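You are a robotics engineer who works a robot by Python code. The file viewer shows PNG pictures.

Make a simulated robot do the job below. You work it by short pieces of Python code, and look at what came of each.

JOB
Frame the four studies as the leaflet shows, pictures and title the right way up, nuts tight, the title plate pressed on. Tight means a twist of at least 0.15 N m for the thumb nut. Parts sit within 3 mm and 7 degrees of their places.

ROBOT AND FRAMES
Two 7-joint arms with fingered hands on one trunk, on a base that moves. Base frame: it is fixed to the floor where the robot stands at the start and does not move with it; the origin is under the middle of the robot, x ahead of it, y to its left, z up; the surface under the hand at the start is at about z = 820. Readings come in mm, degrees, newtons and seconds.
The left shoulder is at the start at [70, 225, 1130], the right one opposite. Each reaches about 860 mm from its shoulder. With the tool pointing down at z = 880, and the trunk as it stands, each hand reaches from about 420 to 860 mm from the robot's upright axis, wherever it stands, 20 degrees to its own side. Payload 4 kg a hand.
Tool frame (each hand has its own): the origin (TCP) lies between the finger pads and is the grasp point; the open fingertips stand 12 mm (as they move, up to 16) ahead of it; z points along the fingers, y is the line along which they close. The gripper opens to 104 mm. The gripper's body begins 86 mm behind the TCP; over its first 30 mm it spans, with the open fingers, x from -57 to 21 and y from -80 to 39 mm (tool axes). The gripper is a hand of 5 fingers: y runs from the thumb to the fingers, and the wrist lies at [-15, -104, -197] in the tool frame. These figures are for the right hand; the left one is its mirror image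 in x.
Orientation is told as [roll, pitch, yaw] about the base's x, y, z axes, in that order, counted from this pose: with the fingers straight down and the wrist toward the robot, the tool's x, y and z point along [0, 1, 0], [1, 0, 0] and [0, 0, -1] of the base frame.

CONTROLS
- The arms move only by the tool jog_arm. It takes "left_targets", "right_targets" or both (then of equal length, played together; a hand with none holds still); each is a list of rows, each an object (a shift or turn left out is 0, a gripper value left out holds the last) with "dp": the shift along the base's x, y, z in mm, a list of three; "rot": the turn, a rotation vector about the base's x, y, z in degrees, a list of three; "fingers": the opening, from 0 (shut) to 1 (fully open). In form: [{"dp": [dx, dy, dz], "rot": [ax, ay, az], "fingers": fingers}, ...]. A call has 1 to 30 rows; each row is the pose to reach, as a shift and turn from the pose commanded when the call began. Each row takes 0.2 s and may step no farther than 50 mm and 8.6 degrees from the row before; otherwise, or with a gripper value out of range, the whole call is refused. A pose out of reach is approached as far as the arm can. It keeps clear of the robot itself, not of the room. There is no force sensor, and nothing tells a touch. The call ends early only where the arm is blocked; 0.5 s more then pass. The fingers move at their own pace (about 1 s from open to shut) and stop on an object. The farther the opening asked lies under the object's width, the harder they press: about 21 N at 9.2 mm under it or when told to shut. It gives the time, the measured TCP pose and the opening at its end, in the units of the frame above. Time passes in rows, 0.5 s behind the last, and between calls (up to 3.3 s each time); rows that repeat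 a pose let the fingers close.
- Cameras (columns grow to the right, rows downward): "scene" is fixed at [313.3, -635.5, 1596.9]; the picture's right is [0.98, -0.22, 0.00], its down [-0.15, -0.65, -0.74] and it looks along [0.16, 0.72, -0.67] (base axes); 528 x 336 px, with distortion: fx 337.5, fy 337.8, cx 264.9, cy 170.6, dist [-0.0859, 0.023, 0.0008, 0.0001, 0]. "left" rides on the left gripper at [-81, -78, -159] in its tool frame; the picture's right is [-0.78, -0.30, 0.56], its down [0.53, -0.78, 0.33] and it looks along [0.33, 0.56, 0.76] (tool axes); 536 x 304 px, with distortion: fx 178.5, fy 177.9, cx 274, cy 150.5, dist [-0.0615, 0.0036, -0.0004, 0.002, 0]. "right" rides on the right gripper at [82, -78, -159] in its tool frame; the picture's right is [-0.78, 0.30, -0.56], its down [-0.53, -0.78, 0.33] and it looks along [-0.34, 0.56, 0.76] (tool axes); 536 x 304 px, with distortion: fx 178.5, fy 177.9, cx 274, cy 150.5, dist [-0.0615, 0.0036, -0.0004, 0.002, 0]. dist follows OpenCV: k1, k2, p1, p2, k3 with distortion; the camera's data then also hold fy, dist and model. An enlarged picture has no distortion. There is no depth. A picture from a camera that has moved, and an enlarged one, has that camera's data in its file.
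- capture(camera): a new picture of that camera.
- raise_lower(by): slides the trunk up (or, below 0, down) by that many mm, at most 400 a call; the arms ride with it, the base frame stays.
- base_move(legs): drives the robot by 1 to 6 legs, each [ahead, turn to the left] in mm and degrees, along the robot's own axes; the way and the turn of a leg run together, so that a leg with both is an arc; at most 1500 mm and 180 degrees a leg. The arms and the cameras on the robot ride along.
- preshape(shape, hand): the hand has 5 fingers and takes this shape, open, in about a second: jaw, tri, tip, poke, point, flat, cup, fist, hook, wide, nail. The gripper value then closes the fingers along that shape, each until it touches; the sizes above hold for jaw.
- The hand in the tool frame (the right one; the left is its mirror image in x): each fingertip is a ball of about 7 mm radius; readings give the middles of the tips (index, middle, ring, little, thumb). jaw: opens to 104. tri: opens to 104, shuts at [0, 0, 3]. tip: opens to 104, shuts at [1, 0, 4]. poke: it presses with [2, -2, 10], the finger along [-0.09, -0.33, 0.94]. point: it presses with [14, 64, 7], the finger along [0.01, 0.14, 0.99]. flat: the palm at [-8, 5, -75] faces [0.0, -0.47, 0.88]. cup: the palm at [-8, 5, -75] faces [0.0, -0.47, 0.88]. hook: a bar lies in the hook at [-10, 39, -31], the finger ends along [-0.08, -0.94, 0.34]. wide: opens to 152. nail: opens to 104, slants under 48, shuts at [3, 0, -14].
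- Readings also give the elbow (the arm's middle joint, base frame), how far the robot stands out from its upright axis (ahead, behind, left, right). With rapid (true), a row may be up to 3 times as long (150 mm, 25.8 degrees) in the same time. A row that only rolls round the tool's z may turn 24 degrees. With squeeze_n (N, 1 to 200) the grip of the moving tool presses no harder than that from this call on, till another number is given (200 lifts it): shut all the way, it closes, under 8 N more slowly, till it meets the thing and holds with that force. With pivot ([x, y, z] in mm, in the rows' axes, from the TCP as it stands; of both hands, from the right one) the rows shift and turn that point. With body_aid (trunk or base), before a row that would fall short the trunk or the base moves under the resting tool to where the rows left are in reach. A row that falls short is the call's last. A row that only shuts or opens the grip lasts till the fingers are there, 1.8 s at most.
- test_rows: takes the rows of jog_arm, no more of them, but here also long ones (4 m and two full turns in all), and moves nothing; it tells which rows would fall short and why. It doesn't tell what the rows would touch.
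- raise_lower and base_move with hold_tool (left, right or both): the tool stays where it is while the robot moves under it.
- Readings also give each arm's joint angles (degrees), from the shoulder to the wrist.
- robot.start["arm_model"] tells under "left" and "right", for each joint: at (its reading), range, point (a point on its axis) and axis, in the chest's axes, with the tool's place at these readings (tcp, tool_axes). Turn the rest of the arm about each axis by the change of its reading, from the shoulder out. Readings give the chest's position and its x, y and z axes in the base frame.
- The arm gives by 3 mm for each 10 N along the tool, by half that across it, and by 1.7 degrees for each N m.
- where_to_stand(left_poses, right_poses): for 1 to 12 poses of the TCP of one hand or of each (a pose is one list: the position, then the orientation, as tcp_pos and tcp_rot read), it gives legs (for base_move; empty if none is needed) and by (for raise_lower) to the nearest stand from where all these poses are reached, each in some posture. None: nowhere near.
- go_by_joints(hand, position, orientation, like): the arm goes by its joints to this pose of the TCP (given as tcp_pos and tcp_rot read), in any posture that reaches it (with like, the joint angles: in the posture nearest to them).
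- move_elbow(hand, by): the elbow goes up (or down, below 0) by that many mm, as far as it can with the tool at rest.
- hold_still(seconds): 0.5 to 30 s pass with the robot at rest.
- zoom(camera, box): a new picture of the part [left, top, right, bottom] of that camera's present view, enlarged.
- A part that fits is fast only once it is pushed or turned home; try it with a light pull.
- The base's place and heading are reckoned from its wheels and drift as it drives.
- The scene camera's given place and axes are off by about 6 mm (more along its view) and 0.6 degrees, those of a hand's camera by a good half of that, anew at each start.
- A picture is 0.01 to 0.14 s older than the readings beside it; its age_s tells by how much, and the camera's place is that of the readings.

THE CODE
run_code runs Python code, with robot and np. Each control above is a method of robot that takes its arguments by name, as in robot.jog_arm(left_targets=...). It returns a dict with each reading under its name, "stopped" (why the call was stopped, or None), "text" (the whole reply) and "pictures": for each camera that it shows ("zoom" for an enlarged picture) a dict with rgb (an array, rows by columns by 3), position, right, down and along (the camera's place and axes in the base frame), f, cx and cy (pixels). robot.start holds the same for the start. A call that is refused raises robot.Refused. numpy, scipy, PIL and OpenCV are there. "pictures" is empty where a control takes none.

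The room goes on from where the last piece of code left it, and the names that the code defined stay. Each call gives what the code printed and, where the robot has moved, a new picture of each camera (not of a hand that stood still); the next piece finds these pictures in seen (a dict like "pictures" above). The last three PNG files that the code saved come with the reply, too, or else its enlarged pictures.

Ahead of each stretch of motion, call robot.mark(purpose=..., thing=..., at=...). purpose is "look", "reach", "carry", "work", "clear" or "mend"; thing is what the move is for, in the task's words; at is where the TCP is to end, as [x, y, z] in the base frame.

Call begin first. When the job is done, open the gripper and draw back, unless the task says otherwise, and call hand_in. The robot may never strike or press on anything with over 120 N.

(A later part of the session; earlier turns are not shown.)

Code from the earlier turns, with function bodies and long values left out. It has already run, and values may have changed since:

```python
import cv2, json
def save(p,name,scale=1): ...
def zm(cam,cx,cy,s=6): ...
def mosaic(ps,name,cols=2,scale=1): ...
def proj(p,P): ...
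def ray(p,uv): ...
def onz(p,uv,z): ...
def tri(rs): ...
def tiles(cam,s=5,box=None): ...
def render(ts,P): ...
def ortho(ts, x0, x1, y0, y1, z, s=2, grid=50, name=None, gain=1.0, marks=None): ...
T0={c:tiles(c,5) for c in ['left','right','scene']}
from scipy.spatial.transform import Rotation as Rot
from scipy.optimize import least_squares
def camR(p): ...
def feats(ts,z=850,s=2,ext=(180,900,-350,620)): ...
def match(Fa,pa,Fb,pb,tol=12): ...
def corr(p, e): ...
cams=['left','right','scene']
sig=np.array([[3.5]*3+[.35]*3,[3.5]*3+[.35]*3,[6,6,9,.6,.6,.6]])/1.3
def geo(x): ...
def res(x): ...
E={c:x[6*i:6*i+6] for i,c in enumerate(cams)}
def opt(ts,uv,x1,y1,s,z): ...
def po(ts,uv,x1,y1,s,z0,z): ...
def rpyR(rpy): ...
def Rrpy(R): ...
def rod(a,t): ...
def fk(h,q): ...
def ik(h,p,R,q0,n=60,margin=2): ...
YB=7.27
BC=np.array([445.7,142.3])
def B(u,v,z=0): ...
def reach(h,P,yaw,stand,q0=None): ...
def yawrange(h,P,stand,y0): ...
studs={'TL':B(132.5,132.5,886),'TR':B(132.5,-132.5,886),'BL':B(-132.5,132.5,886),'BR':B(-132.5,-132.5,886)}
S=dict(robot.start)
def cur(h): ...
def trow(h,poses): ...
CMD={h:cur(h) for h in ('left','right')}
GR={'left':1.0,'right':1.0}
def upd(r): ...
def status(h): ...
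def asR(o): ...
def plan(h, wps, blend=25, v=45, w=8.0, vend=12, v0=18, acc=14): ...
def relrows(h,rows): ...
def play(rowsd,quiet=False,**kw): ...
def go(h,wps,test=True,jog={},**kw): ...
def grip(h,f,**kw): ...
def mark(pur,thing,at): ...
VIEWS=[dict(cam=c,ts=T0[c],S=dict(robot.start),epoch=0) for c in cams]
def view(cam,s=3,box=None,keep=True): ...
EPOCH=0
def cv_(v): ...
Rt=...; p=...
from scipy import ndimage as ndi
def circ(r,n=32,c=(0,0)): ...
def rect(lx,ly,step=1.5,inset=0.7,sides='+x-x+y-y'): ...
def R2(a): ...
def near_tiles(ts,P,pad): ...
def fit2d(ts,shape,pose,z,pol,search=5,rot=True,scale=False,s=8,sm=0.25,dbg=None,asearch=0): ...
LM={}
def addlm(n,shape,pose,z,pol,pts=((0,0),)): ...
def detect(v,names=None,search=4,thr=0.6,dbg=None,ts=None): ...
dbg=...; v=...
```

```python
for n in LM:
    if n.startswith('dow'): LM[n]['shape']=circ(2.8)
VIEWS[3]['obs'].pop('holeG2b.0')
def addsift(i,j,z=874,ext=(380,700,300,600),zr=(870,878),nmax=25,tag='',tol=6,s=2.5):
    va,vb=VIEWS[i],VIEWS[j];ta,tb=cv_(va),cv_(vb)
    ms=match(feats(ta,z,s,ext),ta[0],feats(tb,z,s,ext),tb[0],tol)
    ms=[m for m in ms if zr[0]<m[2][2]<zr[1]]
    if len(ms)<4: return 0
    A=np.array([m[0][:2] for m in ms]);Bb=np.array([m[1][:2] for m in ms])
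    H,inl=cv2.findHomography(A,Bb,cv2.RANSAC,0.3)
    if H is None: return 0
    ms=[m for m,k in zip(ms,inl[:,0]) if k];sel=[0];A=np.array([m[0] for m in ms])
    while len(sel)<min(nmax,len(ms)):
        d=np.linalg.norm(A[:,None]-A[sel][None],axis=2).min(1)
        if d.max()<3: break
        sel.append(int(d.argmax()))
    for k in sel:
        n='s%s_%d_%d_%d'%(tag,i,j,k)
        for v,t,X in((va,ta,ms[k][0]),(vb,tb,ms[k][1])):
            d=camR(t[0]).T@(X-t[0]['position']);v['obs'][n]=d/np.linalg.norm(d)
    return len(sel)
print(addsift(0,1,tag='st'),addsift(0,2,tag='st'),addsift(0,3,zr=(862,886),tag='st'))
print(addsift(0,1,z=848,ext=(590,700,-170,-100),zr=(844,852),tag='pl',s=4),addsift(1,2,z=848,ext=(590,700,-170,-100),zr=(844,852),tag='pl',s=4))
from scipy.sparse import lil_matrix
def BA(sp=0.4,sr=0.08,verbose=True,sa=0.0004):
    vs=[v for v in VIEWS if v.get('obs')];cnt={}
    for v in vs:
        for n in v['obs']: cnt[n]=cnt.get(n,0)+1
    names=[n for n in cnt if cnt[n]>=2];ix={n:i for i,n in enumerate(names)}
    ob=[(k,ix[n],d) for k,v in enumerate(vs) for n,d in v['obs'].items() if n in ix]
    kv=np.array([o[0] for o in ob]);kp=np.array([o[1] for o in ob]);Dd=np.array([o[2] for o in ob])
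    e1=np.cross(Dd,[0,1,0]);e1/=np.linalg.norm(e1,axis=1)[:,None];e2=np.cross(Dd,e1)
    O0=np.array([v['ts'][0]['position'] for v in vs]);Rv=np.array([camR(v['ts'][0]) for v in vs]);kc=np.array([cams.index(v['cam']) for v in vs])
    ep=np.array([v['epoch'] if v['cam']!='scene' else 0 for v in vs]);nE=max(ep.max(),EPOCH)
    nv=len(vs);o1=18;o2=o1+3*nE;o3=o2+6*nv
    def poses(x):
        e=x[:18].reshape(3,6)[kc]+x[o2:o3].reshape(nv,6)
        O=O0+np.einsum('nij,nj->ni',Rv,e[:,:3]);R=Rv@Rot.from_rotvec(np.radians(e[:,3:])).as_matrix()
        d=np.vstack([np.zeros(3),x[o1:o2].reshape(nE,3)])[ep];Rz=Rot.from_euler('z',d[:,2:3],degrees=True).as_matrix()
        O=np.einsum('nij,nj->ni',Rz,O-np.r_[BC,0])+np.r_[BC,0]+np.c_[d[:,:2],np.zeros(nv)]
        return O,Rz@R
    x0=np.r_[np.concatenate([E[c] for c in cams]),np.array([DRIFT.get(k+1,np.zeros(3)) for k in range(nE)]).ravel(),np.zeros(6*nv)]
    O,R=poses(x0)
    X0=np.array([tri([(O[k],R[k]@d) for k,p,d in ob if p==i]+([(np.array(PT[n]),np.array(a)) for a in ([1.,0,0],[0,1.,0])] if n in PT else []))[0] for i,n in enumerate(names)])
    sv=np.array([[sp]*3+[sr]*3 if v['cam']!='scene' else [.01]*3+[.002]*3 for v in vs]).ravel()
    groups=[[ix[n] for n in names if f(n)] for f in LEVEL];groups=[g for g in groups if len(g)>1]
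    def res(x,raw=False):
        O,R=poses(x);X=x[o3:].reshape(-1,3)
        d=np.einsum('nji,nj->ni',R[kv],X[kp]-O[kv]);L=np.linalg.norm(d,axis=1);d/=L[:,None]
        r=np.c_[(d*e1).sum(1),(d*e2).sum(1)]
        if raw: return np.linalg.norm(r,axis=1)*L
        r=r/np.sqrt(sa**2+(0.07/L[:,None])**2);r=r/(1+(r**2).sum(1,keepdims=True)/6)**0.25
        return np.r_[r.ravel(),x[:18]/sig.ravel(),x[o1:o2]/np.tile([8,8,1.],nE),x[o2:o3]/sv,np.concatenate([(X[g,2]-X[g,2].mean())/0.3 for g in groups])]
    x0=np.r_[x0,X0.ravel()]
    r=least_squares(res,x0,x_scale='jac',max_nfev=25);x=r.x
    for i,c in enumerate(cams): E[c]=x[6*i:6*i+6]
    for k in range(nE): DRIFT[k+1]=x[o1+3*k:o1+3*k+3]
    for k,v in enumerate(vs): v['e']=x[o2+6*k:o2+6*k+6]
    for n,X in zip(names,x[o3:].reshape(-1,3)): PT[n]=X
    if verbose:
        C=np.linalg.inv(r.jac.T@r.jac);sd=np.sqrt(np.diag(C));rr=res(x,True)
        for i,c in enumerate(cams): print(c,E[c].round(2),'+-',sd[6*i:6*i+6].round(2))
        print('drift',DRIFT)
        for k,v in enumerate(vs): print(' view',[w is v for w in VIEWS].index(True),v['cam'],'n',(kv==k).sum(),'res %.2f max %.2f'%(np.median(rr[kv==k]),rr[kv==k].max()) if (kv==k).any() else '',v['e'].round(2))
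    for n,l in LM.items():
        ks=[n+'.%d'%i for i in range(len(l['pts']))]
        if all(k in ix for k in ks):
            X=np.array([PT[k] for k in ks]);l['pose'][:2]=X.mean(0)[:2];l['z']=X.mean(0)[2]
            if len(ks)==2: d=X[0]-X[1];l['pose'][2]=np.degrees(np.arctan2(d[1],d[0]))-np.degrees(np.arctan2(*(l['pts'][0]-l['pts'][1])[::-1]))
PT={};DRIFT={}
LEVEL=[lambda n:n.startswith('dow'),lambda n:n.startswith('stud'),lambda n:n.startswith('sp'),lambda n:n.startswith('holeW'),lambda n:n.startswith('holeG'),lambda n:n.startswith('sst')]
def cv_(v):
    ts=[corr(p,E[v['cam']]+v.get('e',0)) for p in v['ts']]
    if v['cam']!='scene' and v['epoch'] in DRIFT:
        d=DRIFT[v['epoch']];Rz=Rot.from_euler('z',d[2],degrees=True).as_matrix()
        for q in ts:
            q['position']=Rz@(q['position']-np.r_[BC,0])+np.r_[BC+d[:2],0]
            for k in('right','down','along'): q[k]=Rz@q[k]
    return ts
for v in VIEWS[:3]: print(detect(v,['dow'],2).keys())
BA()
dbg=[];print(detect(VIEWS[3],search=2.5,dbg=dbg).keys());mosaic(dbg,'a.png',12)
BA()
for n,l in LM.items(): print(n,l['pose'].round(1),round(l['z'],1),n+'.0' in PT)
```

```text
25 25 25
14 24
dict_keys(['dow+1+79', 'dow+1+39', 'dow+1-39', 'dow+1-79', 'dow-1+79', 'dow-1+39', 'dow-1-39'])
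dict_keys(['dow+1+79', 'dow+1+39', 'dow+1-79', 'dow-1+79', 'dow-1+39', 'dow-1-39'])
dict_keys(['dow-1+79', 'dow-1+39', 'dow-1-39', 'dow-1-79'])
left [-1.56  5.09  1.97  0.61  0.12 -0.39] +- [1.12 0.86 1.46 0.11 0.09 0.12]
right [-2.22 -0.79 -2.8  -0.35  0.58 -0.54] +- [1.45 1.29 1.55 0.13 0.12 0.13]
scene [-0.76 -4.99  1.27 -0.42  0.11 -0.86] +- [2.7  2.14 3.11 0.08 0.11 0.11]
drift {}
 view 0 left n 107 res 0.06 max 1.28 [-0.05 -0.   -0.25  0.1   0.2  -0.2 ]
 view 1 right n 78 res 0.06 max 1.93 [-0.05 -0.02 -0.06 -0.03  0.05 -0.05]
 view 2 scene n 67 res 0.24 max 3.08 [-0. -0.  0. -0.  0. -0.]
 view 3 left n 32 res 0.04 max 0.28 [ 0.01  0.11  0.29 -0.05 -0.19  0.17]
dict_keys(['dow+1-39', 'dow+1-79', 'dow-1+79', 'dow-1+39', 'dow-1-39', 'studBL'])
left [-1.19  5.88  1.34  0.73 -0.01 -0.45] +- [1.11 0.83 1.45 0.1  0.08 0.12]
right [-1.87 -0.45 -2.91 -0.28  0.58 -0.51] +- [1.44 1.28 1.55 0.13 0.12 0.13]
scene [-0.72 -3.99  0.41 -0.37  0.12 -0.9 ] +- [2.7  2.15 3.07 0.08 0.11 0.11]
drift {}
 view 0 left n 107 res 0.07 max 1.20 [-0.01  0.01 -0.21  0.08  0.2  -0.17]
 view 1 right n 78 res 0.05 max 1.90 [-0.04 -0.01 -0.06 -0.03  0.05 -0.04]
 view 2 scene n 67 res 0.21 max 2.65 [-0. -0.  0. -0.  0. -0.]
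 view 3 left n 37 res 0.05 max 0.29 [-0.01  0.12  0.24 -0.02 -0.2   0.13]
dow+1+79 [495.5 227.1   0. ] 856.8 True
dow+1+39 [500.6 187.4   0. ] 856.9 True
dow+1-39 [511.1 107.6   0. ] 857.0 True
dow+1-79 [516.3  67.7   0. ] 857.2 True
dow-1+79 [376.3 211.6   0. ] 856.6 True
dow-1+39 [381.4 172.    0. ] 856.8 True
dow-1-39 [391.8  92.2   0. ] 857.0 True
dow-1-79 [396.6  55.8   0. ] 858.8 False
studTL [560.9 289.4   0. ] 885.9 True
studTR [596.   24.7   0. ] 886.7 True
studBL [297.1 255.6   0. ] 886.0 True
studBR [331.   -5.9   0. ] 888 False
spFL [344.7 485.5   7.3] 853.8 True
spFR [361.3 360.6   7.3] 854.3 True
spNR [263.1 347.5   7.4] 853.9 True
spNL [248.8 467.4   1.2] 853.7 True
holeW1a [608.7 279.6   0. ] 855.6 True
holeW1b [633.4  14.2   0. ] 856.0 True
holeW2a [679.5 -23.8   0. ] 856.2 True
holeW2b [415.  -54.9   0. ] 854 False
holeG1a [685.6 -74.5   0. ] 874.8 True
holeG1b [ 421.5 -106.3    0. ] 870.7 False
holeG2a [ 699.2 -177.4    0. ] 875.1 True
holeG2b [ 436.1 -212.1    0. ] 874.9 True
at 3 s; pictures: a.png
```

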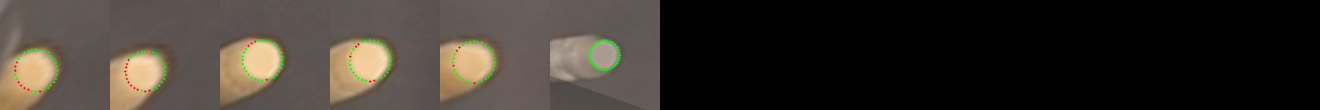

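```python
LEVEL[2]=lambda n:n[:3] in('spF','spN')
BA(verbose=False)
for v in VIEWS: print(list(detect(v,search=2).keys()))
BA()
for n,l in LM.items(): print(n,l['pose'].round(1),round(l['z'],1),n+'.0' in PT)
print(np.mean([PT[n][2] for n in PT if n.startswith('sst')]),np.mean([PT[n][2] for n in PT if n.startswith('spl')]))
```

```text
['dow+1+79', 'dow+1+39', 'dow+1-39', 'dow+1-79', 'dow-1+79', 'dow-1+39', 'dow-1-39', 'studTL', 'studTR', 'studBL', 'spFL', 'spFR', 'holeW1a', 'holeW1b', 'holeW2a', 'holeG1a']
['dow+1+79', 'dow+1+39', 'dow+1-79', 'dow-1+79', 'dow-1+39', 'dow-1-39', 'studTL', 'studTR', 'holeW1a', 'holeW1b', 'holeW2a', 'holeW2b', 'holeG1a', 'holeG1b', 'holeG2a', 'holeG2b']
['dow-1+79', 'dow-1+39', 'dow-1-39', 'dow-1-79', 'studTR', 'studBL', 'spFL', 'spFR', 'spNR', 'spNL', 'holeW1b', 'holeW2a', 'holeG1a', 'holeG2a', 'holeG2b']
['dow-1+79', 'dow-1+39', 'dow-1-39', 'studBL', 'spFR', 'spNR', 'spNL', 'holeG2b']
left [-0.31  4.18 -1.95  0.33 -0.14 -0.2 ] +- [1.12 0.83 1.45 0.1  0.08 0.12]
right [-2.7   2.23 -3.03 -0.16  0.17 -0.25] +- [1.43 1.27 1.55 0.13 0.12 0.13]
scene [ 1.76  1.38 -0.16 -0.01 -0.18 -0.53] +- [2.69 2.09 2.99 0.07 0.11 0.11]
drift {}
 view 0 left n 107 res 0.04 max 0.23 [ 0.04 -0.04 -0.13  0.02 -0.07 -0.02]
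 view 1 right n 78 res 0.03 max 0.16 [-0.06  0.05 -0.07 -0.01  0.02 -0.02]
 view 2 scene n 67 res 0.06 max 0.24 [ 0.  0. -0. -0. -0. -0.]
 view 3 left n 38 res 0.03 max 0.14 [-0.04  0.14  0.08  0.01  0.05 -0.  ]
dow+1+79 [492.6 229.9   0. ] 858.1 True
dow+1+39 [497.8 190.3   0. ] 858.2 True
dow+1-39 [508.1 110.9   0. ] 858.1 True
dow+1-79 [513.3  71.3   0. ] 858.2 True
dow-1+79 [373.7 214.2   0. ] 858.1 True
dow-1+39 [378.8 174.8   0. ] 858.2 True
dow-1-39 [389.3  95.4   0. ] 858.0 True
dow-1-79 [396.6  55.8   0. ] 858.8 False
studTL [558.1 291.8   0. ] 887.3 True
studTR [592.5  28.1   0. ] 887.4 True
studBL [294.6 257.5   0. ] 887.5 True
studBR [331.   -5.9   0. ] 888 False
spFL [341.8 487.4   7.4] 859.1 True
spFR [357.9 363.5   7.4] 859.2 True
spNR [260.8 350.8   7.4] 859.2 True
spNL [246.5 469.1   1.5] 859.2 True
holeW1a [607.2 282.3   0. ] 853.7 True
holeW1b [630.9  17.4   0. ] 853.8 True
holeW2a [676.9 -20.5   0. ] 853.8 True
holeW2b [415.  -54.9   0. ] 854 False
holeG1a [683.6 -71.8   0. ] 870.8 True
holeG1b [ 421.5 -106.3    0. ] 870.7 False
holeG2a [ 697.1 -174.7    0. ] 870.8 True
holeG2b [ 433.4 -209.     0. ] 870.9 True
872.11723189886 849.3031049021081
at 3 s; pictures: none, as the robot has not moved
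```

```python
def fitboard(verbose=True):
    global BC,YB
    A=[];Bq=[]
    for u in (1,-1):
        for vv,v0 in ((79.6,80),(39.8,40),(-39.8,-40),(-79.6,-80)):
            n='dow%+d%+d.0'%(u,vv)
            if n in PT: A.append((60*u,v0));Bq.append(PT[n][:2])
    for k,(u,v) in dict(TL=(1,1),TR=(1,-1),BL=(-1,1),BR=(-1,-1)).items():
        if 'stud'+k+'.0' in PT: A.append((133*u,133*v));Bq.append(PT['stud'+k+'.0'][:2])
    A=np.array(A,float);Bq=np.array(Bq)
    r=least_squares(lambda x:(x[3]*A@R2(x[2]).T+x[:2]-Bq).ravel(),[*BC,YB,1])
    if verbose: print('board',r.x.round(3),'max res',abs(r.fun).max().round(2))
    return r.x
xb=fitboard();BC=xb[:2].copy();YB=xb[2]
LM['dow-1-79']['pose'][:2]=B(-60,-80)[:2];LM['dow-1-79']['z']=858.1;LM['studBR']['pose'][:2]=B(-133,-133)[:2];LM['studBR']['z']=887.4
def virt(ts,P,half,n=400,up=(0,0,1)):
    o=ts[0]['position'];a=np.array(P,float)-o;L=np.linalg.norm(a);a/=L
    r=np.cross(a,up);r/=np.linalg.norm(r);d=np.cross(a,r)
    g=(np.arange(n)-(n-1)/2)*2*half/n
    X=np.array(P)+g[None,:,None]*r+g[:,None,None]*d
    return dict(rgb=render(ts,X),position=o,right=r,down=d,along=a,f=L*n/(2*half),cx=(n-1)/2,cy=(n-1)/2)
def tipsW(h,s=None):
    s=s or S;return np.array(s[h+'_fingertips'])@rpyR(s[h+'_tcp_rot']).T+s[h+'_tcp_pos']
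def gam(im,g=0.6): return np.ascontiguousarray((255*(im/255.)**g).astype(np.uint8))
def drawtips(p,T,r=7):
    im=gam(p['rgb'])
    for t in T:
        uv,z=proj(p,t);cv2.circle(im,(int(uv[0]*16),int(uv[1]*16)),int(r*p['f']/z*16),(0,255,0),1,cv2.LINE_AA,4)
    return im
def look(cam,P,half,s=6):
    # enlarged pictures round a point
    p0=robot.capture(camera=cam)['pictures'][cam];q=corr(p0,E[cam]);uv,z=proj(q,np.array(P,float))
    r=half*q['f']/z*(1+0.5*np.linalg.norm(uv-[q['cx'],q['cy']])/q['f']);W,H=p0['rgb'].shape[1],p0['rgb'].shape[0]
    s=min(s,max(2,3.0*H/(2*r)*0.85))
    return dict(cam=cam,ts=tiles(cam,s,[max(0,uv[0]-r),max(0,uv[1]-r),min(W,uv[0]+r),min(H,uv[1]+r)]),S=dict(S),epoch=EPOCH)
T=tipsW('left');ts=cv_(VIEWS[3]);vs=look('scene',T[1],40)
mosaic([drawtips(virt(ts,T[4],25,500),T),drawtips(virt(ts,T[1],35,500),T),drawtips(virt(cv_(vs),T[1],45,500),T)],'a.png',3)
```

```text
board [443.503 142.816   7.428   0.999] max res 0.11
at 3 s; pictures: a.png
```

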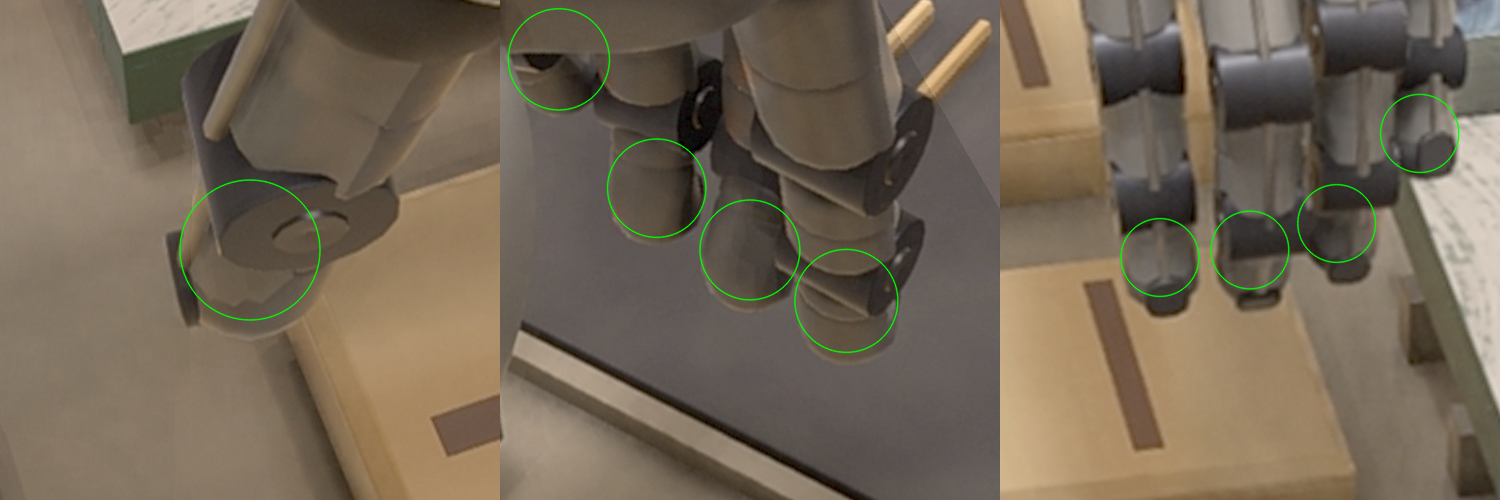

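```python
PAIRS={'left':[],'right':[]}
def logpair(h,p=None,s=None):
    s=s or S;p=p or robot.capture(camera=h)['pictures'][h];Rt=rpyR(s[h+'_tcp_rot'])
    PAIRS[h].append((Rt.T@(p['position']-s[h+'_tcp_pos']),Rt.T@camR(p)));return p
for v in VIEWS:
    if v['cam']!='scene': logpair(v['cam'],v['ts'][0],v['S'])
def mount(h):
    allp=[]
    Mx=np.diag([-1,1,1.])
    for g in PAIRS:
        for t,R in PAIRS[g]: allp.append((t,R) if g==h else (Mx@t,Mx@R@Mx))
    return np.mean([a[0] for a in allp],0),Rot.from_matrix([a[1] for a in allp]).mean().as_matrix()
def tcp_from(h,p):
    t,R=mount(h);Rt=camR(p)@R.T;return p['position']-Rt@t,Rt
def sync(h,show=True):
    # take the mean of the two pose readings as the pose now commanded (free air only)
    p=logpair(h);a,Ra=tcp_from(h,p);b,Rb=cur(h)
    P=0.7*a+0.3*b;R=Rot.from_matrix([Ra,Rb]).mean(weights=[.7,.3]).as_matrix()
    if show: print('sync',h,(P-CMD[h][0]).round(2),np.degrees(Rot.from_matrix(R@CMD[h][1].T).as_rotvec()).round(2),'cam-tcp',(a-b).round(2))
    CMD[h]=(P,R)
sync('left')
def gpose(c,yaw,z,dx=0,dy=0):
    R=asR(yaw);return np.array([c[0],c[1],z])-R@[dx,dy,0]
l=LM['spFR'];yaw=l['pose'][2]-90;G=gpose(l['pose'],yaw,854,3)
mark('reach','spacer block',G)
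go('left',[(G+[0,0,30],yaw,0.88),(G,yaw,0.86,20)],blend=10)
grip('left',0.6)
print(S['left_fingertips'])
v=view('left',4,[180,60,480,304],keep=False);ts=cv_(v);T=tipsW('left')
vs=look('scene',G,70)
mosaic([drawtips(virt(ts,G,75,700),T),drawtips(virt(cv_(vs),G,70,700),T)],'a.png',2)
```

```text
sync left [0.24 0.69 1.09] [-0.18 -0.08 -0.14] cam-tcp [ 0.2  -0.02 -0.3 ]
left t 4.2 pos [355.4, 357.4, 864.9] rot [0.3, 2.9, -82.8] w 88.8 | cmd [354.9 363.1 854. ] [  0.    0.  -82.6] | q [-7.8, 60.4, 17.4, 115.5, 97.4, -93.8, -61.6] chest 1131.3 stopped None
left t 5.7 pos [355.3, 365.3, 866.7] rot [0.5, 3.7, -82.6] w 69.9 | cmd [354.9 363.1 854. ] [  0.    0.  -82.6] | q [-7.7, 61.0, 17.6, 115.3, 97.0, -94.2, -61.5] chest 1130.5 stopped None
[[-5.5, 37.1, 4.0], [11.6, 37.2, 4.3], [27.6, 38.9, -0.2], [42.9, 41.3, -12.0], [0.9, -49.7, 2.3]]
at 6 s; pictures: scene, left, a.png
```

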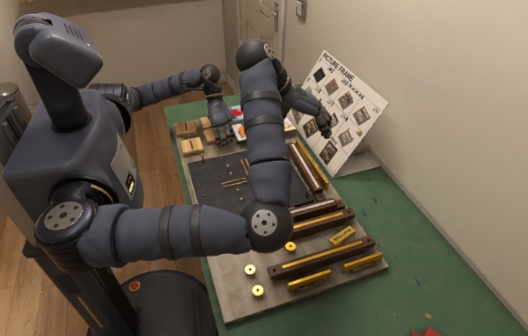

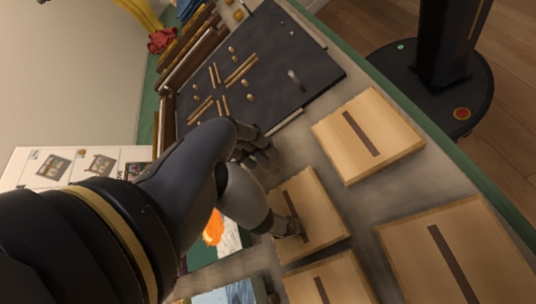

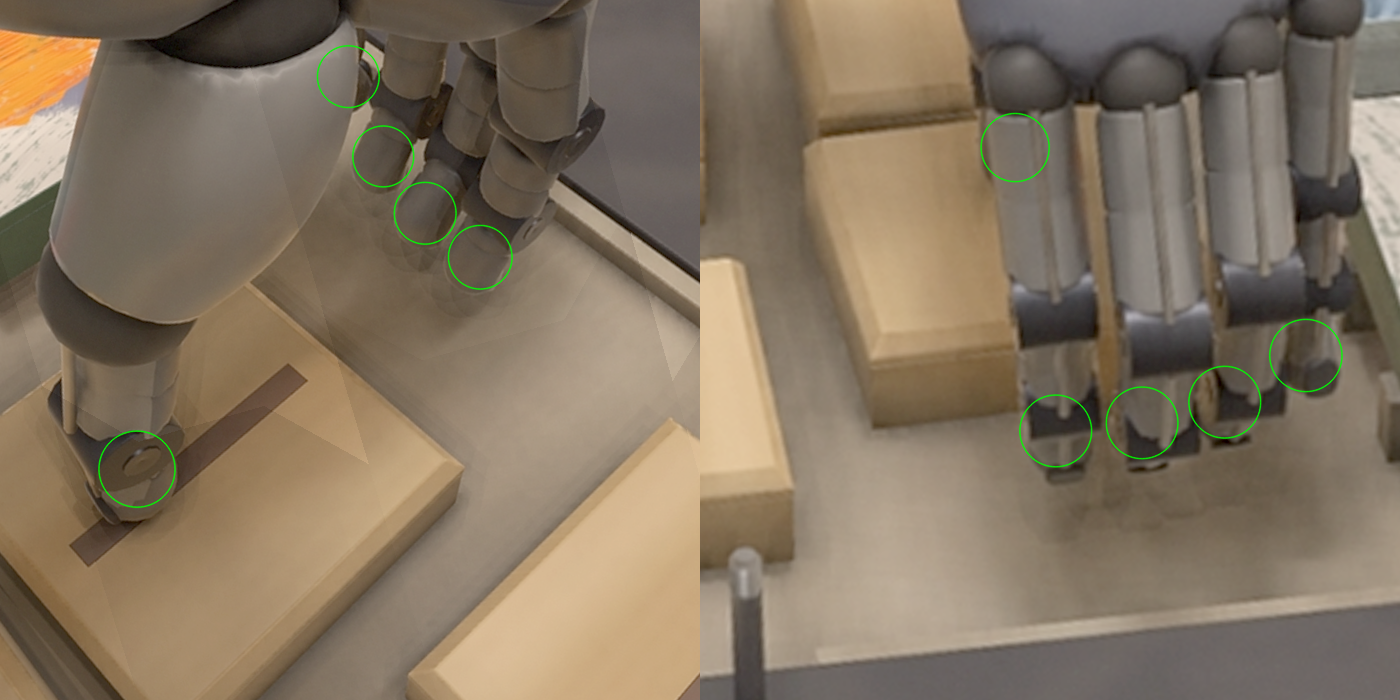

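```python
v=view('left',4,keep=False);ts=cv_(v)
ortho(ts,200,520,240,540,859.2,3.5,grid=20,name='a.png',gain=1.3,marks=list(T)+[LM['spFR']['pose']])
vs=look('scene',[330,420,859],130)
ortho(cv_(vs),200,520,240,540,859.2,3.5,grid=20,name='b.png',gain=1.3,marks=list(T)+[LM['spFR']['pose']])
print(T.round(1))
```

```text
[[354.6 328.1 860.3]
 [371.6 330.3 860.1]
 [387.7 330.3 864.6]
 [403.1 329.1 876.4]
 [349.8 414.7 867.6]]
at 6 s; pictures: a.png, b.png
```

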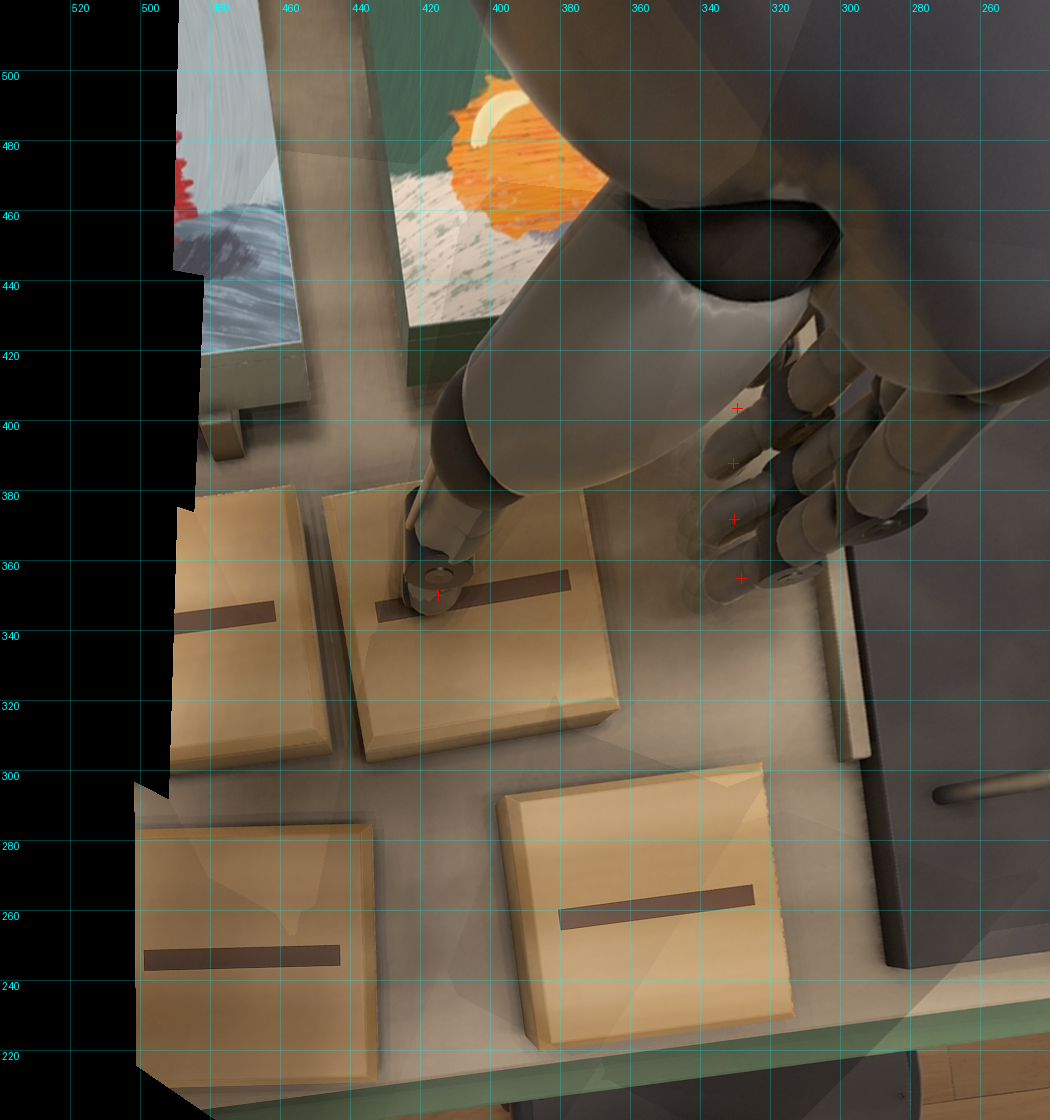

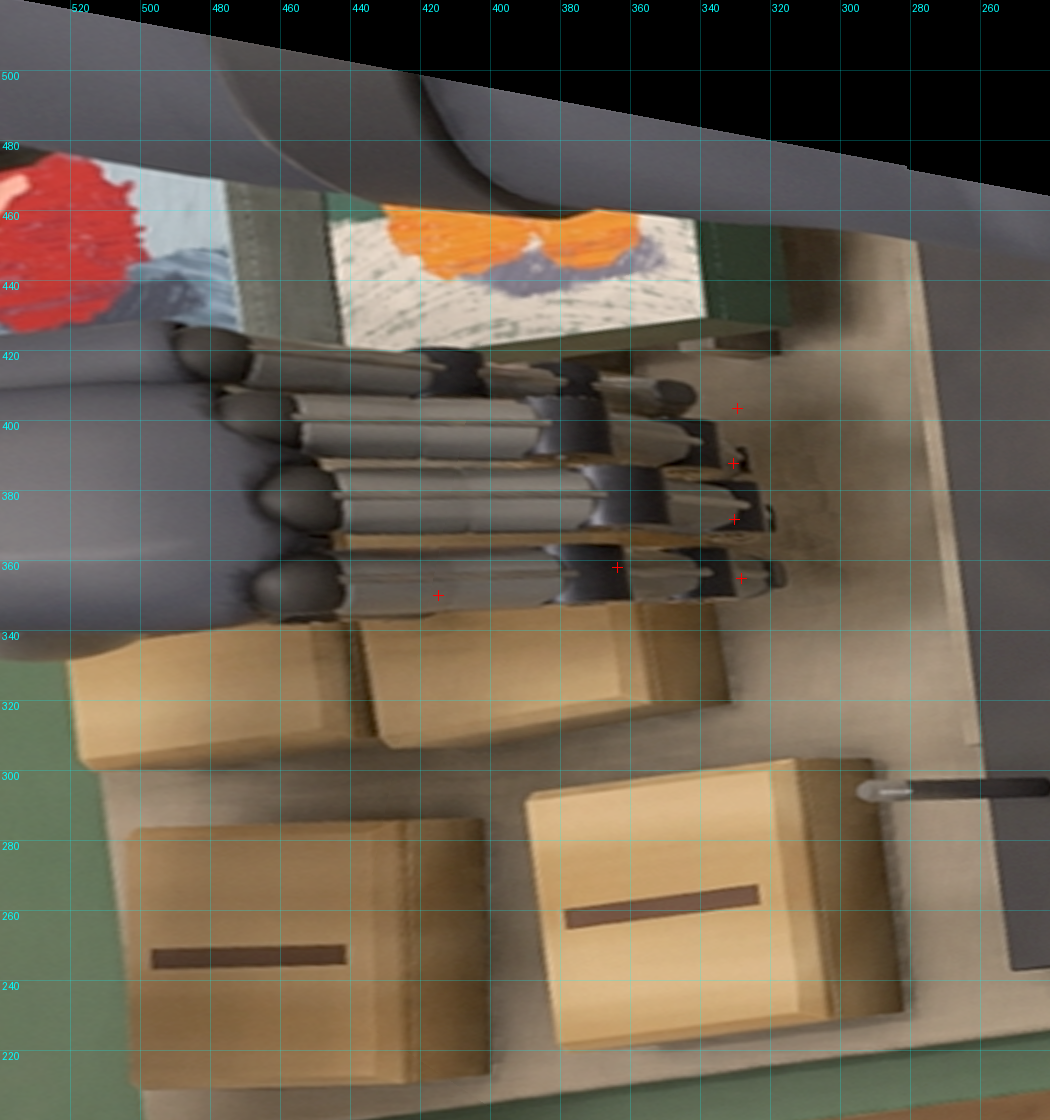

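```python
keep=(CMD['left'],GR['left'])
CMD['left']=(np.array([361.24,362.69,926.09]),Rot.from_rotvec(np.radians([-.18,-.08,-.14])).as_matrix()@rpyR([0,0,-82.8]));GR['left']=0.9
rows=plan('left',[(G+[0,0,30],yaw,0.88),(G,yaw,0.86,20)],blend=10)
for r_ in relrows('left',rows): print({k:np.round(a,2).tolist() for k,a in r_.items()})
CMD['left'],GR['left']=keep
print(S['text'])
f=fit2d(ts,rect(5.6,55.5),[349,404,9.5],859.2,-1,4,asearch=3);print(f)
print(detect(v,['spN','stud','dow'],3))
```

```text
{'dp': [-3.03, 0.19, -20.07], 'rot': [0.09, 0.04, 0.16], 'fingers': 0.89}
{'dp': [-5.93, 0.38, -41.65], 'rot': [0.18, 0.08, 0.32], 'fingers': 0.88}
{'dp': [-6.35, 0.41, -58.09], 'rot': [0.18, 0.08, 0.33], 'fingers': 0.87}
{'dp': [-6.35, 0.41, -72.09], 'rot': [0.18, 0.08, 0.33], 'fingers': 0.86}
t: 5.7
left_tcp_pos: [355.3, 365.3, 866.7]
left_tcp_rot: [0.5, 3.7, -82.6]
left_grip_width: 69.9
left_shape: jaw
left_fingertips: [[-5.5, 37.1, 4.0], [11.6, 37.2, 4.3], [27.6, 38.9, -0.2], [42.9, 41.3, -12.0], [0.9, -49.7, 2.3]]
left_joint angles: [-7.7, 61.0, 17.6, 115.3, 97.0, -94.2, -61.5]
left_elbow: [65.3, 516.0, 976.3]
right_tcp_pos: [528.7, -20.1, 1133.3]
right_tcp_rot: [0.1, 0.0, 0.0]
right_grip_width: 103.5
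right_shape: jaw
right_fingertips: [[5.9, 57.8, 3.1], [-10.2, 58.8, 3.8], [-28.6, 58.6, -0.3], [-43.5, 57.8, -18.9], [0.2, -59.0, 2.3]]
right_joint angles: [92.0, 13.6, -55.5, 97.6, 56.1, -115.1, 65.6]
right_elbow: [392.3, -286.9, 1155.0]
left joints allow a turn about the tool's z of: [140.0, -90.0]
trunk travel left (down, up): [-625.0, 315.0]
robot x, y, heading: [0.6, 0.6, -0.1]
stands out: [606.0, 270.0, 588.0, 359.0]
chest position: [-2.1, -1.9, 1130.5]
chest axes: [[1.0, 0.0003, 0.0022], [-0.0003, 1.0, 0.002], [-0.0022, -0.002, 1.0]]
{'p': array([349.5780458 , 405.24839782,   9.74562045,   1.        ]), 'inl': np.float64(0.5), 'rms': 0.07823435035454393, 'score': np.float64(0.7618568239801478)}
{'dow+1-39': ([0.5, 1.5], np.float64(1.143), np.float64(0.75)), 'dow-1+79': ([0.3, 2.0], np.float64(1.112), np.float64(0.81)), 'dow-1+39': ([0.2, 2.0], np.float64(1.117), np.float64(0.72)), 'dow-1-39': ([0.4, 1.7], np.float64(1.128), np.float64(0.81)), 'dow-1-79': ([0.4, 2.0], np.float64(1.149), np.float64(0.62)), 'studTR': ([0.6, 1.5], np.float64(1.079), np.float64(0.62)), 'studBL': ([0.2, 1.8], np.float64(0.971), np.float64(0.88)), 'spNR': ([0.0, 1.7], np.float64(1.012), np.float64(0.97)), 'spNL': ([-0.0, 1.8], np.float64(1.013), np.float64(0.97))}
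at 6 s; pictures: none, as the robot has not moved
```

```python
ty=asR(yaw)[:,1]
P1=G+[0,0,13];P2=P1+ty*22;P3=P2+[0,0,22];P4=G+ty*(-7)+[-5,0,40]
mark('mend','spacer block',P4)
Rg=asR(yaw)
rows=[(G+[0,0,7],Rg,0.6),(P1,Rg,0.6),(P1+ty*7,Rg,0.6),(P1+ty*15,Rg,0.6),(P2,Rg,0.6),(P2+[0,0,8],Rg,0.6),(P3,Rg,0.6),((P3+P4)/2+[0,0,2],Rg,0.9),(P4,Rg,0.9)]
play({'left':rows})
print(S['left_fingertips'])
sync('left')
v=view('left',4,[200,0,536,304]);ts=cv_(v)
ortho(ts,200,440,240,540,859.2,3,grid=20,name='a.png',gain=1.3,marks=list(tipsW('left')))
```

```text
left t 8.7 pos [350.6, 368.8, 894.0] rot [-0.2, -0.1, -82.7] w 92.4 | cmd [349. 370. 894.] [  0.    0.  -82.6] | q [-8.1, 60.9, 23.1, 114.9, 102.8, -97.6, -60.8] chest 1130.4 stopped None
[[-5.9, 54.0, 4.4], [11.0, 53.6, 3.3], [27.4, 53.8, 0.1], [43.0, 50.2, -15.7], [0.7, -55.5, 3.7]]
sync left [ 1.38 -1.49 -0.01] [-0.09  0.13 -0.11] cam-tcp [-0.33 -0.36 -0.01]
at 9 s; pictures: scene, left, a.png
```

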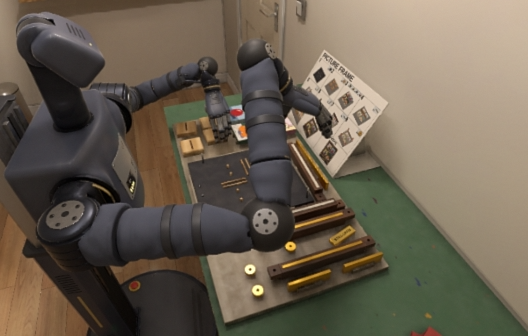

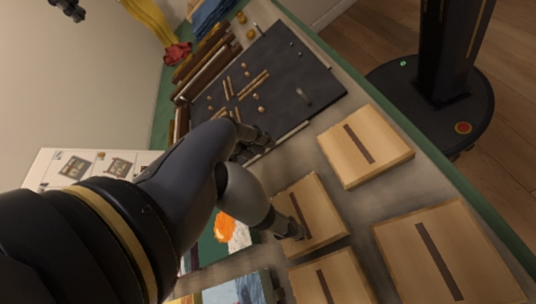

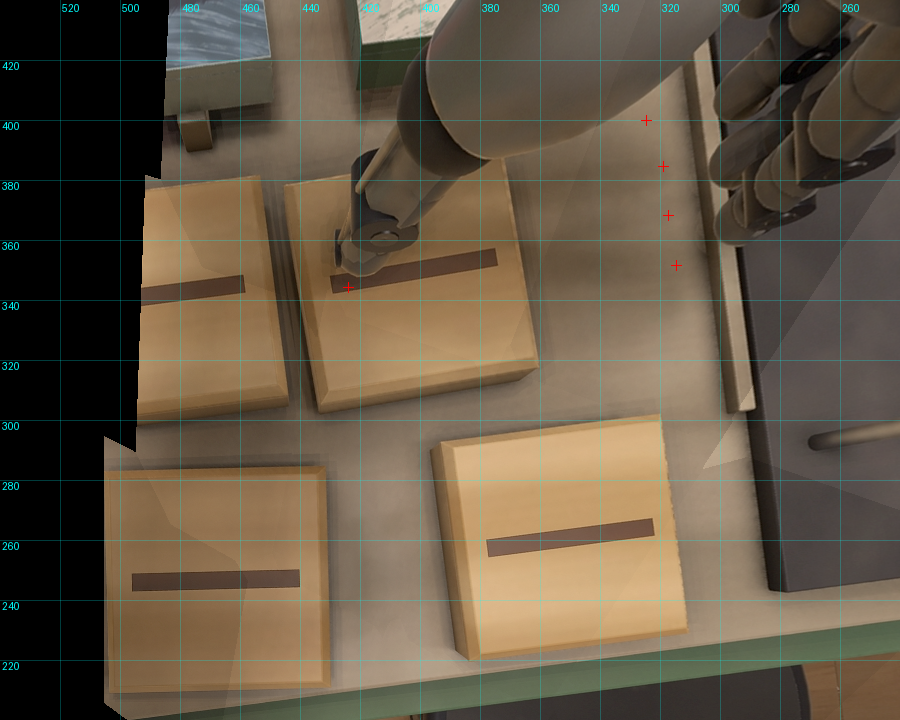

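```python
f=fit2d(ts,rect(5.6,55.5),[349.8,402.5,9.7],859.2,-1,3);print('FR now',f)
LM['spFR2']=dict(LM.pop('spFR'));LM['spFR2']['pose']=f['p'][:3].copy()
print(detect(VIEWS[-1],search=2).keys())
STR=rect(5.6,55.5)
def quick(cam,P,half,s=4):
    v=look(cam,P,half,s);return v,cv_(v)
def find_spacer(n,z=859.2):
    l=LM[n];v,ts=quick('left',[*l['pose'][:2],z],45)
    f=fit2d(ts,STR,l['pose'],z,-1,4,asearch=2)
    print(n,'seen',None if f is None else ((f['p'][:3]-l['pose']).round(2),round(f['inl'],2)))
    return f if f is not None and f['inl']>0.5 else None
l=LM['spNR'];yaw=l['pose'][2]-90;G=gpose(l['pose'],yaw,854,3)
mark('reach','spacer block',G)
go('left',[(G+[0,0,30],yaw,0.9)])
sync('left')
f=find_spacer('spNR')
if f is not None:
    yaw=f['p'][2]-90;G=gpose(f['p'],yaw,854,3)
    go('left',[(G,yaw,0.9,15)])
    if abs(S['left_tcp_pos'][2]-854)<2.5:
        grip('left',0.6);print(S['left_fingertips'])
v,ts=quick('left',G,70);T=tipsW('left');vs=look('scene',G,70)
mosaic([drawtips(virt(ts,G,75,700),T),drawtips(virt(cv_(vs),G,70,700),T)],'a.png',2)
```

```text
FR now {'p': array([349.65503265, 402.32303833,   9.70798524,   1.        ]), 'inl': np.float64(0.5222222222222223), 'rms': 0.049884440782272874, 'score': np.float64(0.8923303245536688)}
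dict_keys(['dow+1-39', 'dow-1+79', 'dow-1+39', 'dow-1-39', 'studBL', 'spNR', 'spNL', 'holeG1b', 'spFR2'])
left t 10.0 pos [255.9, 349.8, 883.7] rot [-0.1, 0.0, -82.7] w 93.4 | cmd [257.8 350.5 884. ] [  0.    0.  -82.6] | q [-33.0, 51.1, 46.1, 131.3, 103.8, -99.3, -60.9] chest 1130.0 stopped None
sync left [-0.92 -0.35 -0.66] [ 0.05  0.15 -0.13] cam-tcp [ 1.43  0.44 -0.52]
spNR seen (array([ 0.45,  0.72, -0.04]), np.float64(0.76))
left t 10.9 pos [259.0, 350.7, 855.8] rot [-0.2, 0.1, -82.3] w 93.4 | cmd [258.3 351.2 854. ] [  0.    0.  -82.7] | q [-33.9, 49.0, 42.6, 129.6, 99.5, -97.5, -64.6] chest 1130.0 stopped None
left t 12.2 pos [258.8, 350.7, 855.4] rot [-0.2, 0.0, -82.3] w 69.7 | cmd [258.3 351.2 854. ] [  0.    0.  -82.7] | q [-34.0, 48.9, 42.6, 129.6, 99.5, -97.5, -64.7] chest 1129.9 stopped None
[[-5.5, 44.0, 4.0], [11.3, 44.9, 3.3], [27.9, 43.3, 0.3], [41.8, 37.3, -10.9], [-1.0, -40.3, 2.3]]
at 12 s; pictures: scene, left, a.png
```

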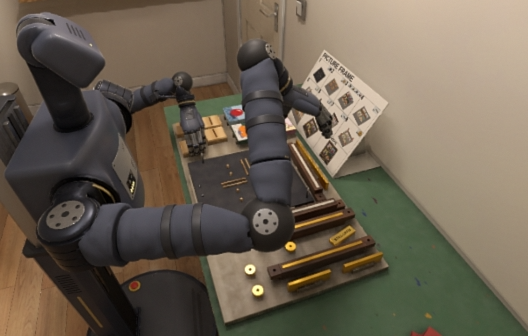

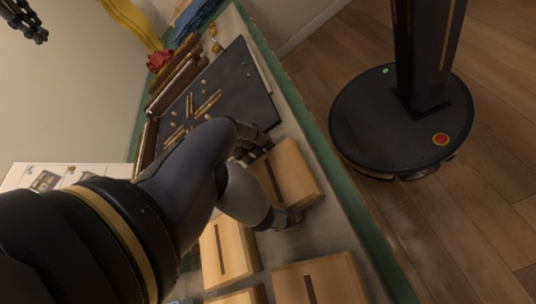

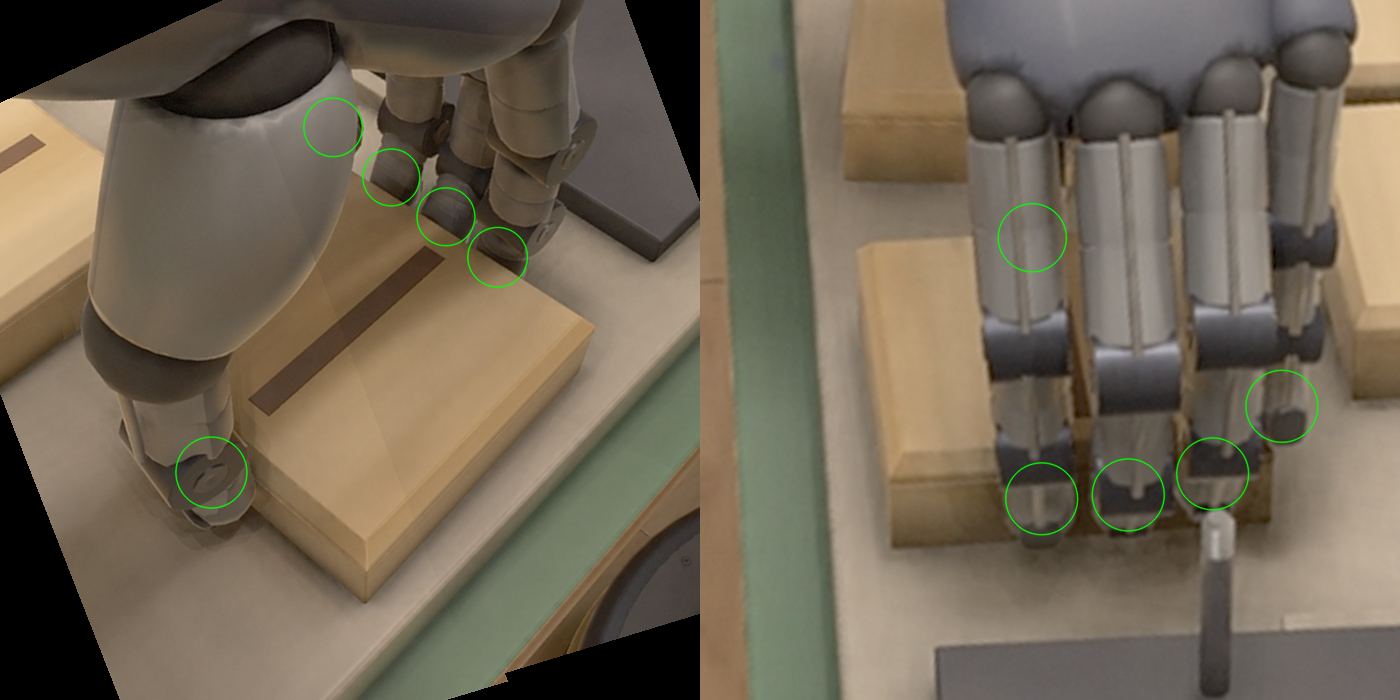

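```python
def prism(rings):
    # rings: [(lx,ly,z),...] bottom to top; gives edges (p0,p1,nA,nB,polarity)
    sg=[(1,1),(-1,1),(-1,-1),(1,-1)]
    V=[[np.array([a*lx/2,b*ly/2,z]) for a,b in sg] for lx,ly,z in rings];Ed=[]
    def fn(k,i):
        if k<0: return np.array([0,0,-1.])
        if k>=len(V)-1: return np.array([0,0,1.])
        n=np.cross(V[k][(i+1)%4]-V[k][i],V[k+1][i]-V[k][i]);return n/np.linalg.norm(n)
    for k in range(len(V)):
        for i in range(4):
            Ed.append((V[k][i],V[k][(i+1)%4],fn(k-1,i),fn(k,i),0))
            if k<len(V)-1: Ed.append((V[k][i],V[k+1][i],fn(k,i),fn(k,(i-1)%4),0))
    return Ed
UP=np.array([0,0,1.])
def decal(lx,ly,z,c=(0,0)):
    V=[np.array([c[0]+a*lx/2,c[1]+b*ly/2,z]) for a,b in [(1,1),(-1,1),(-1,-1),(1,-1)]]
    return [(V[i],V[(i+1)%4],UP,UP,1) for i in range(4)]
def ring(r,z,c=(0,0),n=20):
    V=[np.array([c[0]+r*np.cos(a),c[1]+r*np.sin(a),z]) for a in np.arange(n+1)*2*np.pi/n]
    return [(V[i],V[i+1],UP,UP,1) for i in range(n)]
def shift(Ed,d): return [(a+d,b+d,c,e,f) for a,b,c,e,f in Ed]
def poseRt(x): return Rot.from_euler('xyz',x[3:6],degrees=True).as_matrix(),np.array(x[:3])
def fit3d(tss,model,x0,sd,ws=(2,1,0.6),step=2.0,dbg=None,half=None,minresp=0.05,quiet=False):
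    # x: xyz, roll pitch yaw, then shape parameters; sd: prior sigma of each (0: fixed)
    x0=np.array(x0,float);x=x0.copy();sd=np.array(sd,float);fr=sd>0
    Ed=model(x[6:]);ei=[];et=[]
    for i,e in enumerate(Ed):
        L=np.linalg.norm(e[1]-e[0]);n=max(1,int(round(L/(step if L>12 else step/3))))
        n=n if L>2 else 1
        for k in range(n): ei.append(i);et.append((k+.5)/n)
    ei=np.array(ei);et=np.array(et)[:,None]
    def pts(x):
        Ed=model(x[6:]);R,t=poseRt(x);A=np.array([e[0] for e in Ed])[ei];Bq=np.array([e[1] for e in Ed])[ei]
        T=(Bq-A);T/=np.linalg.norm(T,axis=1)[:,None]
        return (A+(Bq-A)*et)@R.T+t,T@R.T,np.array([e[2] for e in Ed])[ei]@R.T,np.array([e[3] for e in Ed])[ei]@R.T
    for w in ws:
        P,T,nA,nB=pts(x);ob=[]
        for ts in tss:
            o=ts[0]['position'];D=P-o;L=np.linalg.norm(D,axis=1);D/=L[:,None]
            vis=np.minimum((nA*D).sum(1),(nB*D).sum(1))<-0.12
            N=np.cross(D,T);nn=np.linalg.norm(N,axis=1);vis&=nn>0.3;N/=np.maximum(nn,1e-6)[:,None]
            idx=np.where(vis)[0];px=np.median(L)/ts[0]['f'];sm=max(0.15,px*0.8);dt=0.08
            t=np.arange(-w-3*sm,w+3*sm,dt);acc=0;okk=True
            for a in(-.4,0,.4):
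                im=render(ts,P[idx,None]+T[idx,None]*a+N[idx,None]*t[None,:,None]).astype(np.float32);okk=okk&(im.sum(-1)>0).all(1);acc=acc+im/3
            Gd=ndi.gaussian_filter1d(np.log(acc+20),sm/dt,axis=1,order=1)/dt*sm*2.5
            r=np.sqrt((Gd**2).mean(-1));pk=(r>=np.roll(r,1,1))&(r>=np.roll(r,-1,1))&(abs(t)<=w)
            sc=np.where(pk,np.minimum(r,0.5)*np.exp(-0.5*(t/w)**2*2),0);k=sc.argmax(1);i=np.arange(len(k));mx=np.where(sc.max(1)>0,r[i,k],0)
            ok=okk&(mx>minresp);kk=np.clip(k,1,len(t)-2);a,b,c=r[i,kk-1],r[i,kk],r[i,kk+1]
            d=t[kk]+dt*np.clip(0.5*(a-c)/np.minimum(a-2*b+c,-1e-9),-1,1)
            ob.append((idx,ok,N[idx],P[idx]+N[idx]*d[:,None],np.clip(mx/0.2,0,1)**.5,max(0.12,px*0.5)))
        def res(z,raw=False):
            xx=x.copy();xx[fr]=z;Q=pts(xx)[0];out=[]
            for idx,ok,N,Y,W,s0 in ob:
                e=((Q[idx]-Y)*N).sum(1)
                if raw: out.append((e,s0));continue
                s0=max(s0,w/5);e=e/s0;out.append(0.5*W*ok*np.sign(e)*np.sqrt(np.log1p(e**2)))
            return out if raw else np.concatenate(out+[(z-x0[fr])/sd[fr]])
        r=least_squares(res,x[fr],x_scale='jac',max_nfev=20);x[fr]=r.x
    s=np.zeros(len(x));s[fr]=np.sqrt(np.diag(np.linalg.inv(r.jac.T@r.jac)))
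    raw=res(r.x,True);Q=pts(x)[0];inl=[o[1]&(abs(e)<2*s0) for o,(e,s0) in zip(ob,raw)]
    if dbg is not None:
        for ts,o,k in zip(tss,ob,inl):
            c=Q.mean(0);p=virt(ts,c,half or np.linalg.norm(Q-c,axis=1).max()*1.1,530);im=gam(p['rgb'],0.7)
            for q,g in zip(proj(p,Q[o[0]])[0],k): cv2.circle(im,(int(round(q[0])),int(round(q[1]))),1,(0,255,0) if g else (255,0,0),-1)
            dbg.append(im)
    if not quiet: print('fit',x.round(2),'sd',s[fr].round(2),'inl',[(int(k.sum()),len(k)) for k in inl])
    return x
def spacerM(a):
    w,h,c,ch=a if len(a) else SPD
    return prism([(w,w,0),(w,w,h-ch),(w-2*c,w-2*c,h)])+decal(5.6,55.6,h)
dbg=[]
x=fit3d([cv_(VIEWS[3]),cv_(VIEWS[2]),cv_(VIEWS[4])],spacerM,[246.5,469.1,837,0,0,1.5,73,22.2,3,4],[1,1,2,0,0,1,2,2,2,2],dbg=dbg)
mosaic(dbg,'a.png',3)
```

```text
fit [246.61 469.05 837.21   0.     0.     1.49  75.47  22.27   3.21   4.16] sd [0.03 0.06 0.2  0.07 0.09 0.27 0.07 0.23] inl [(364, 388), (340, 406), (191, 388)]
at 12 s; pictures: a.png
```

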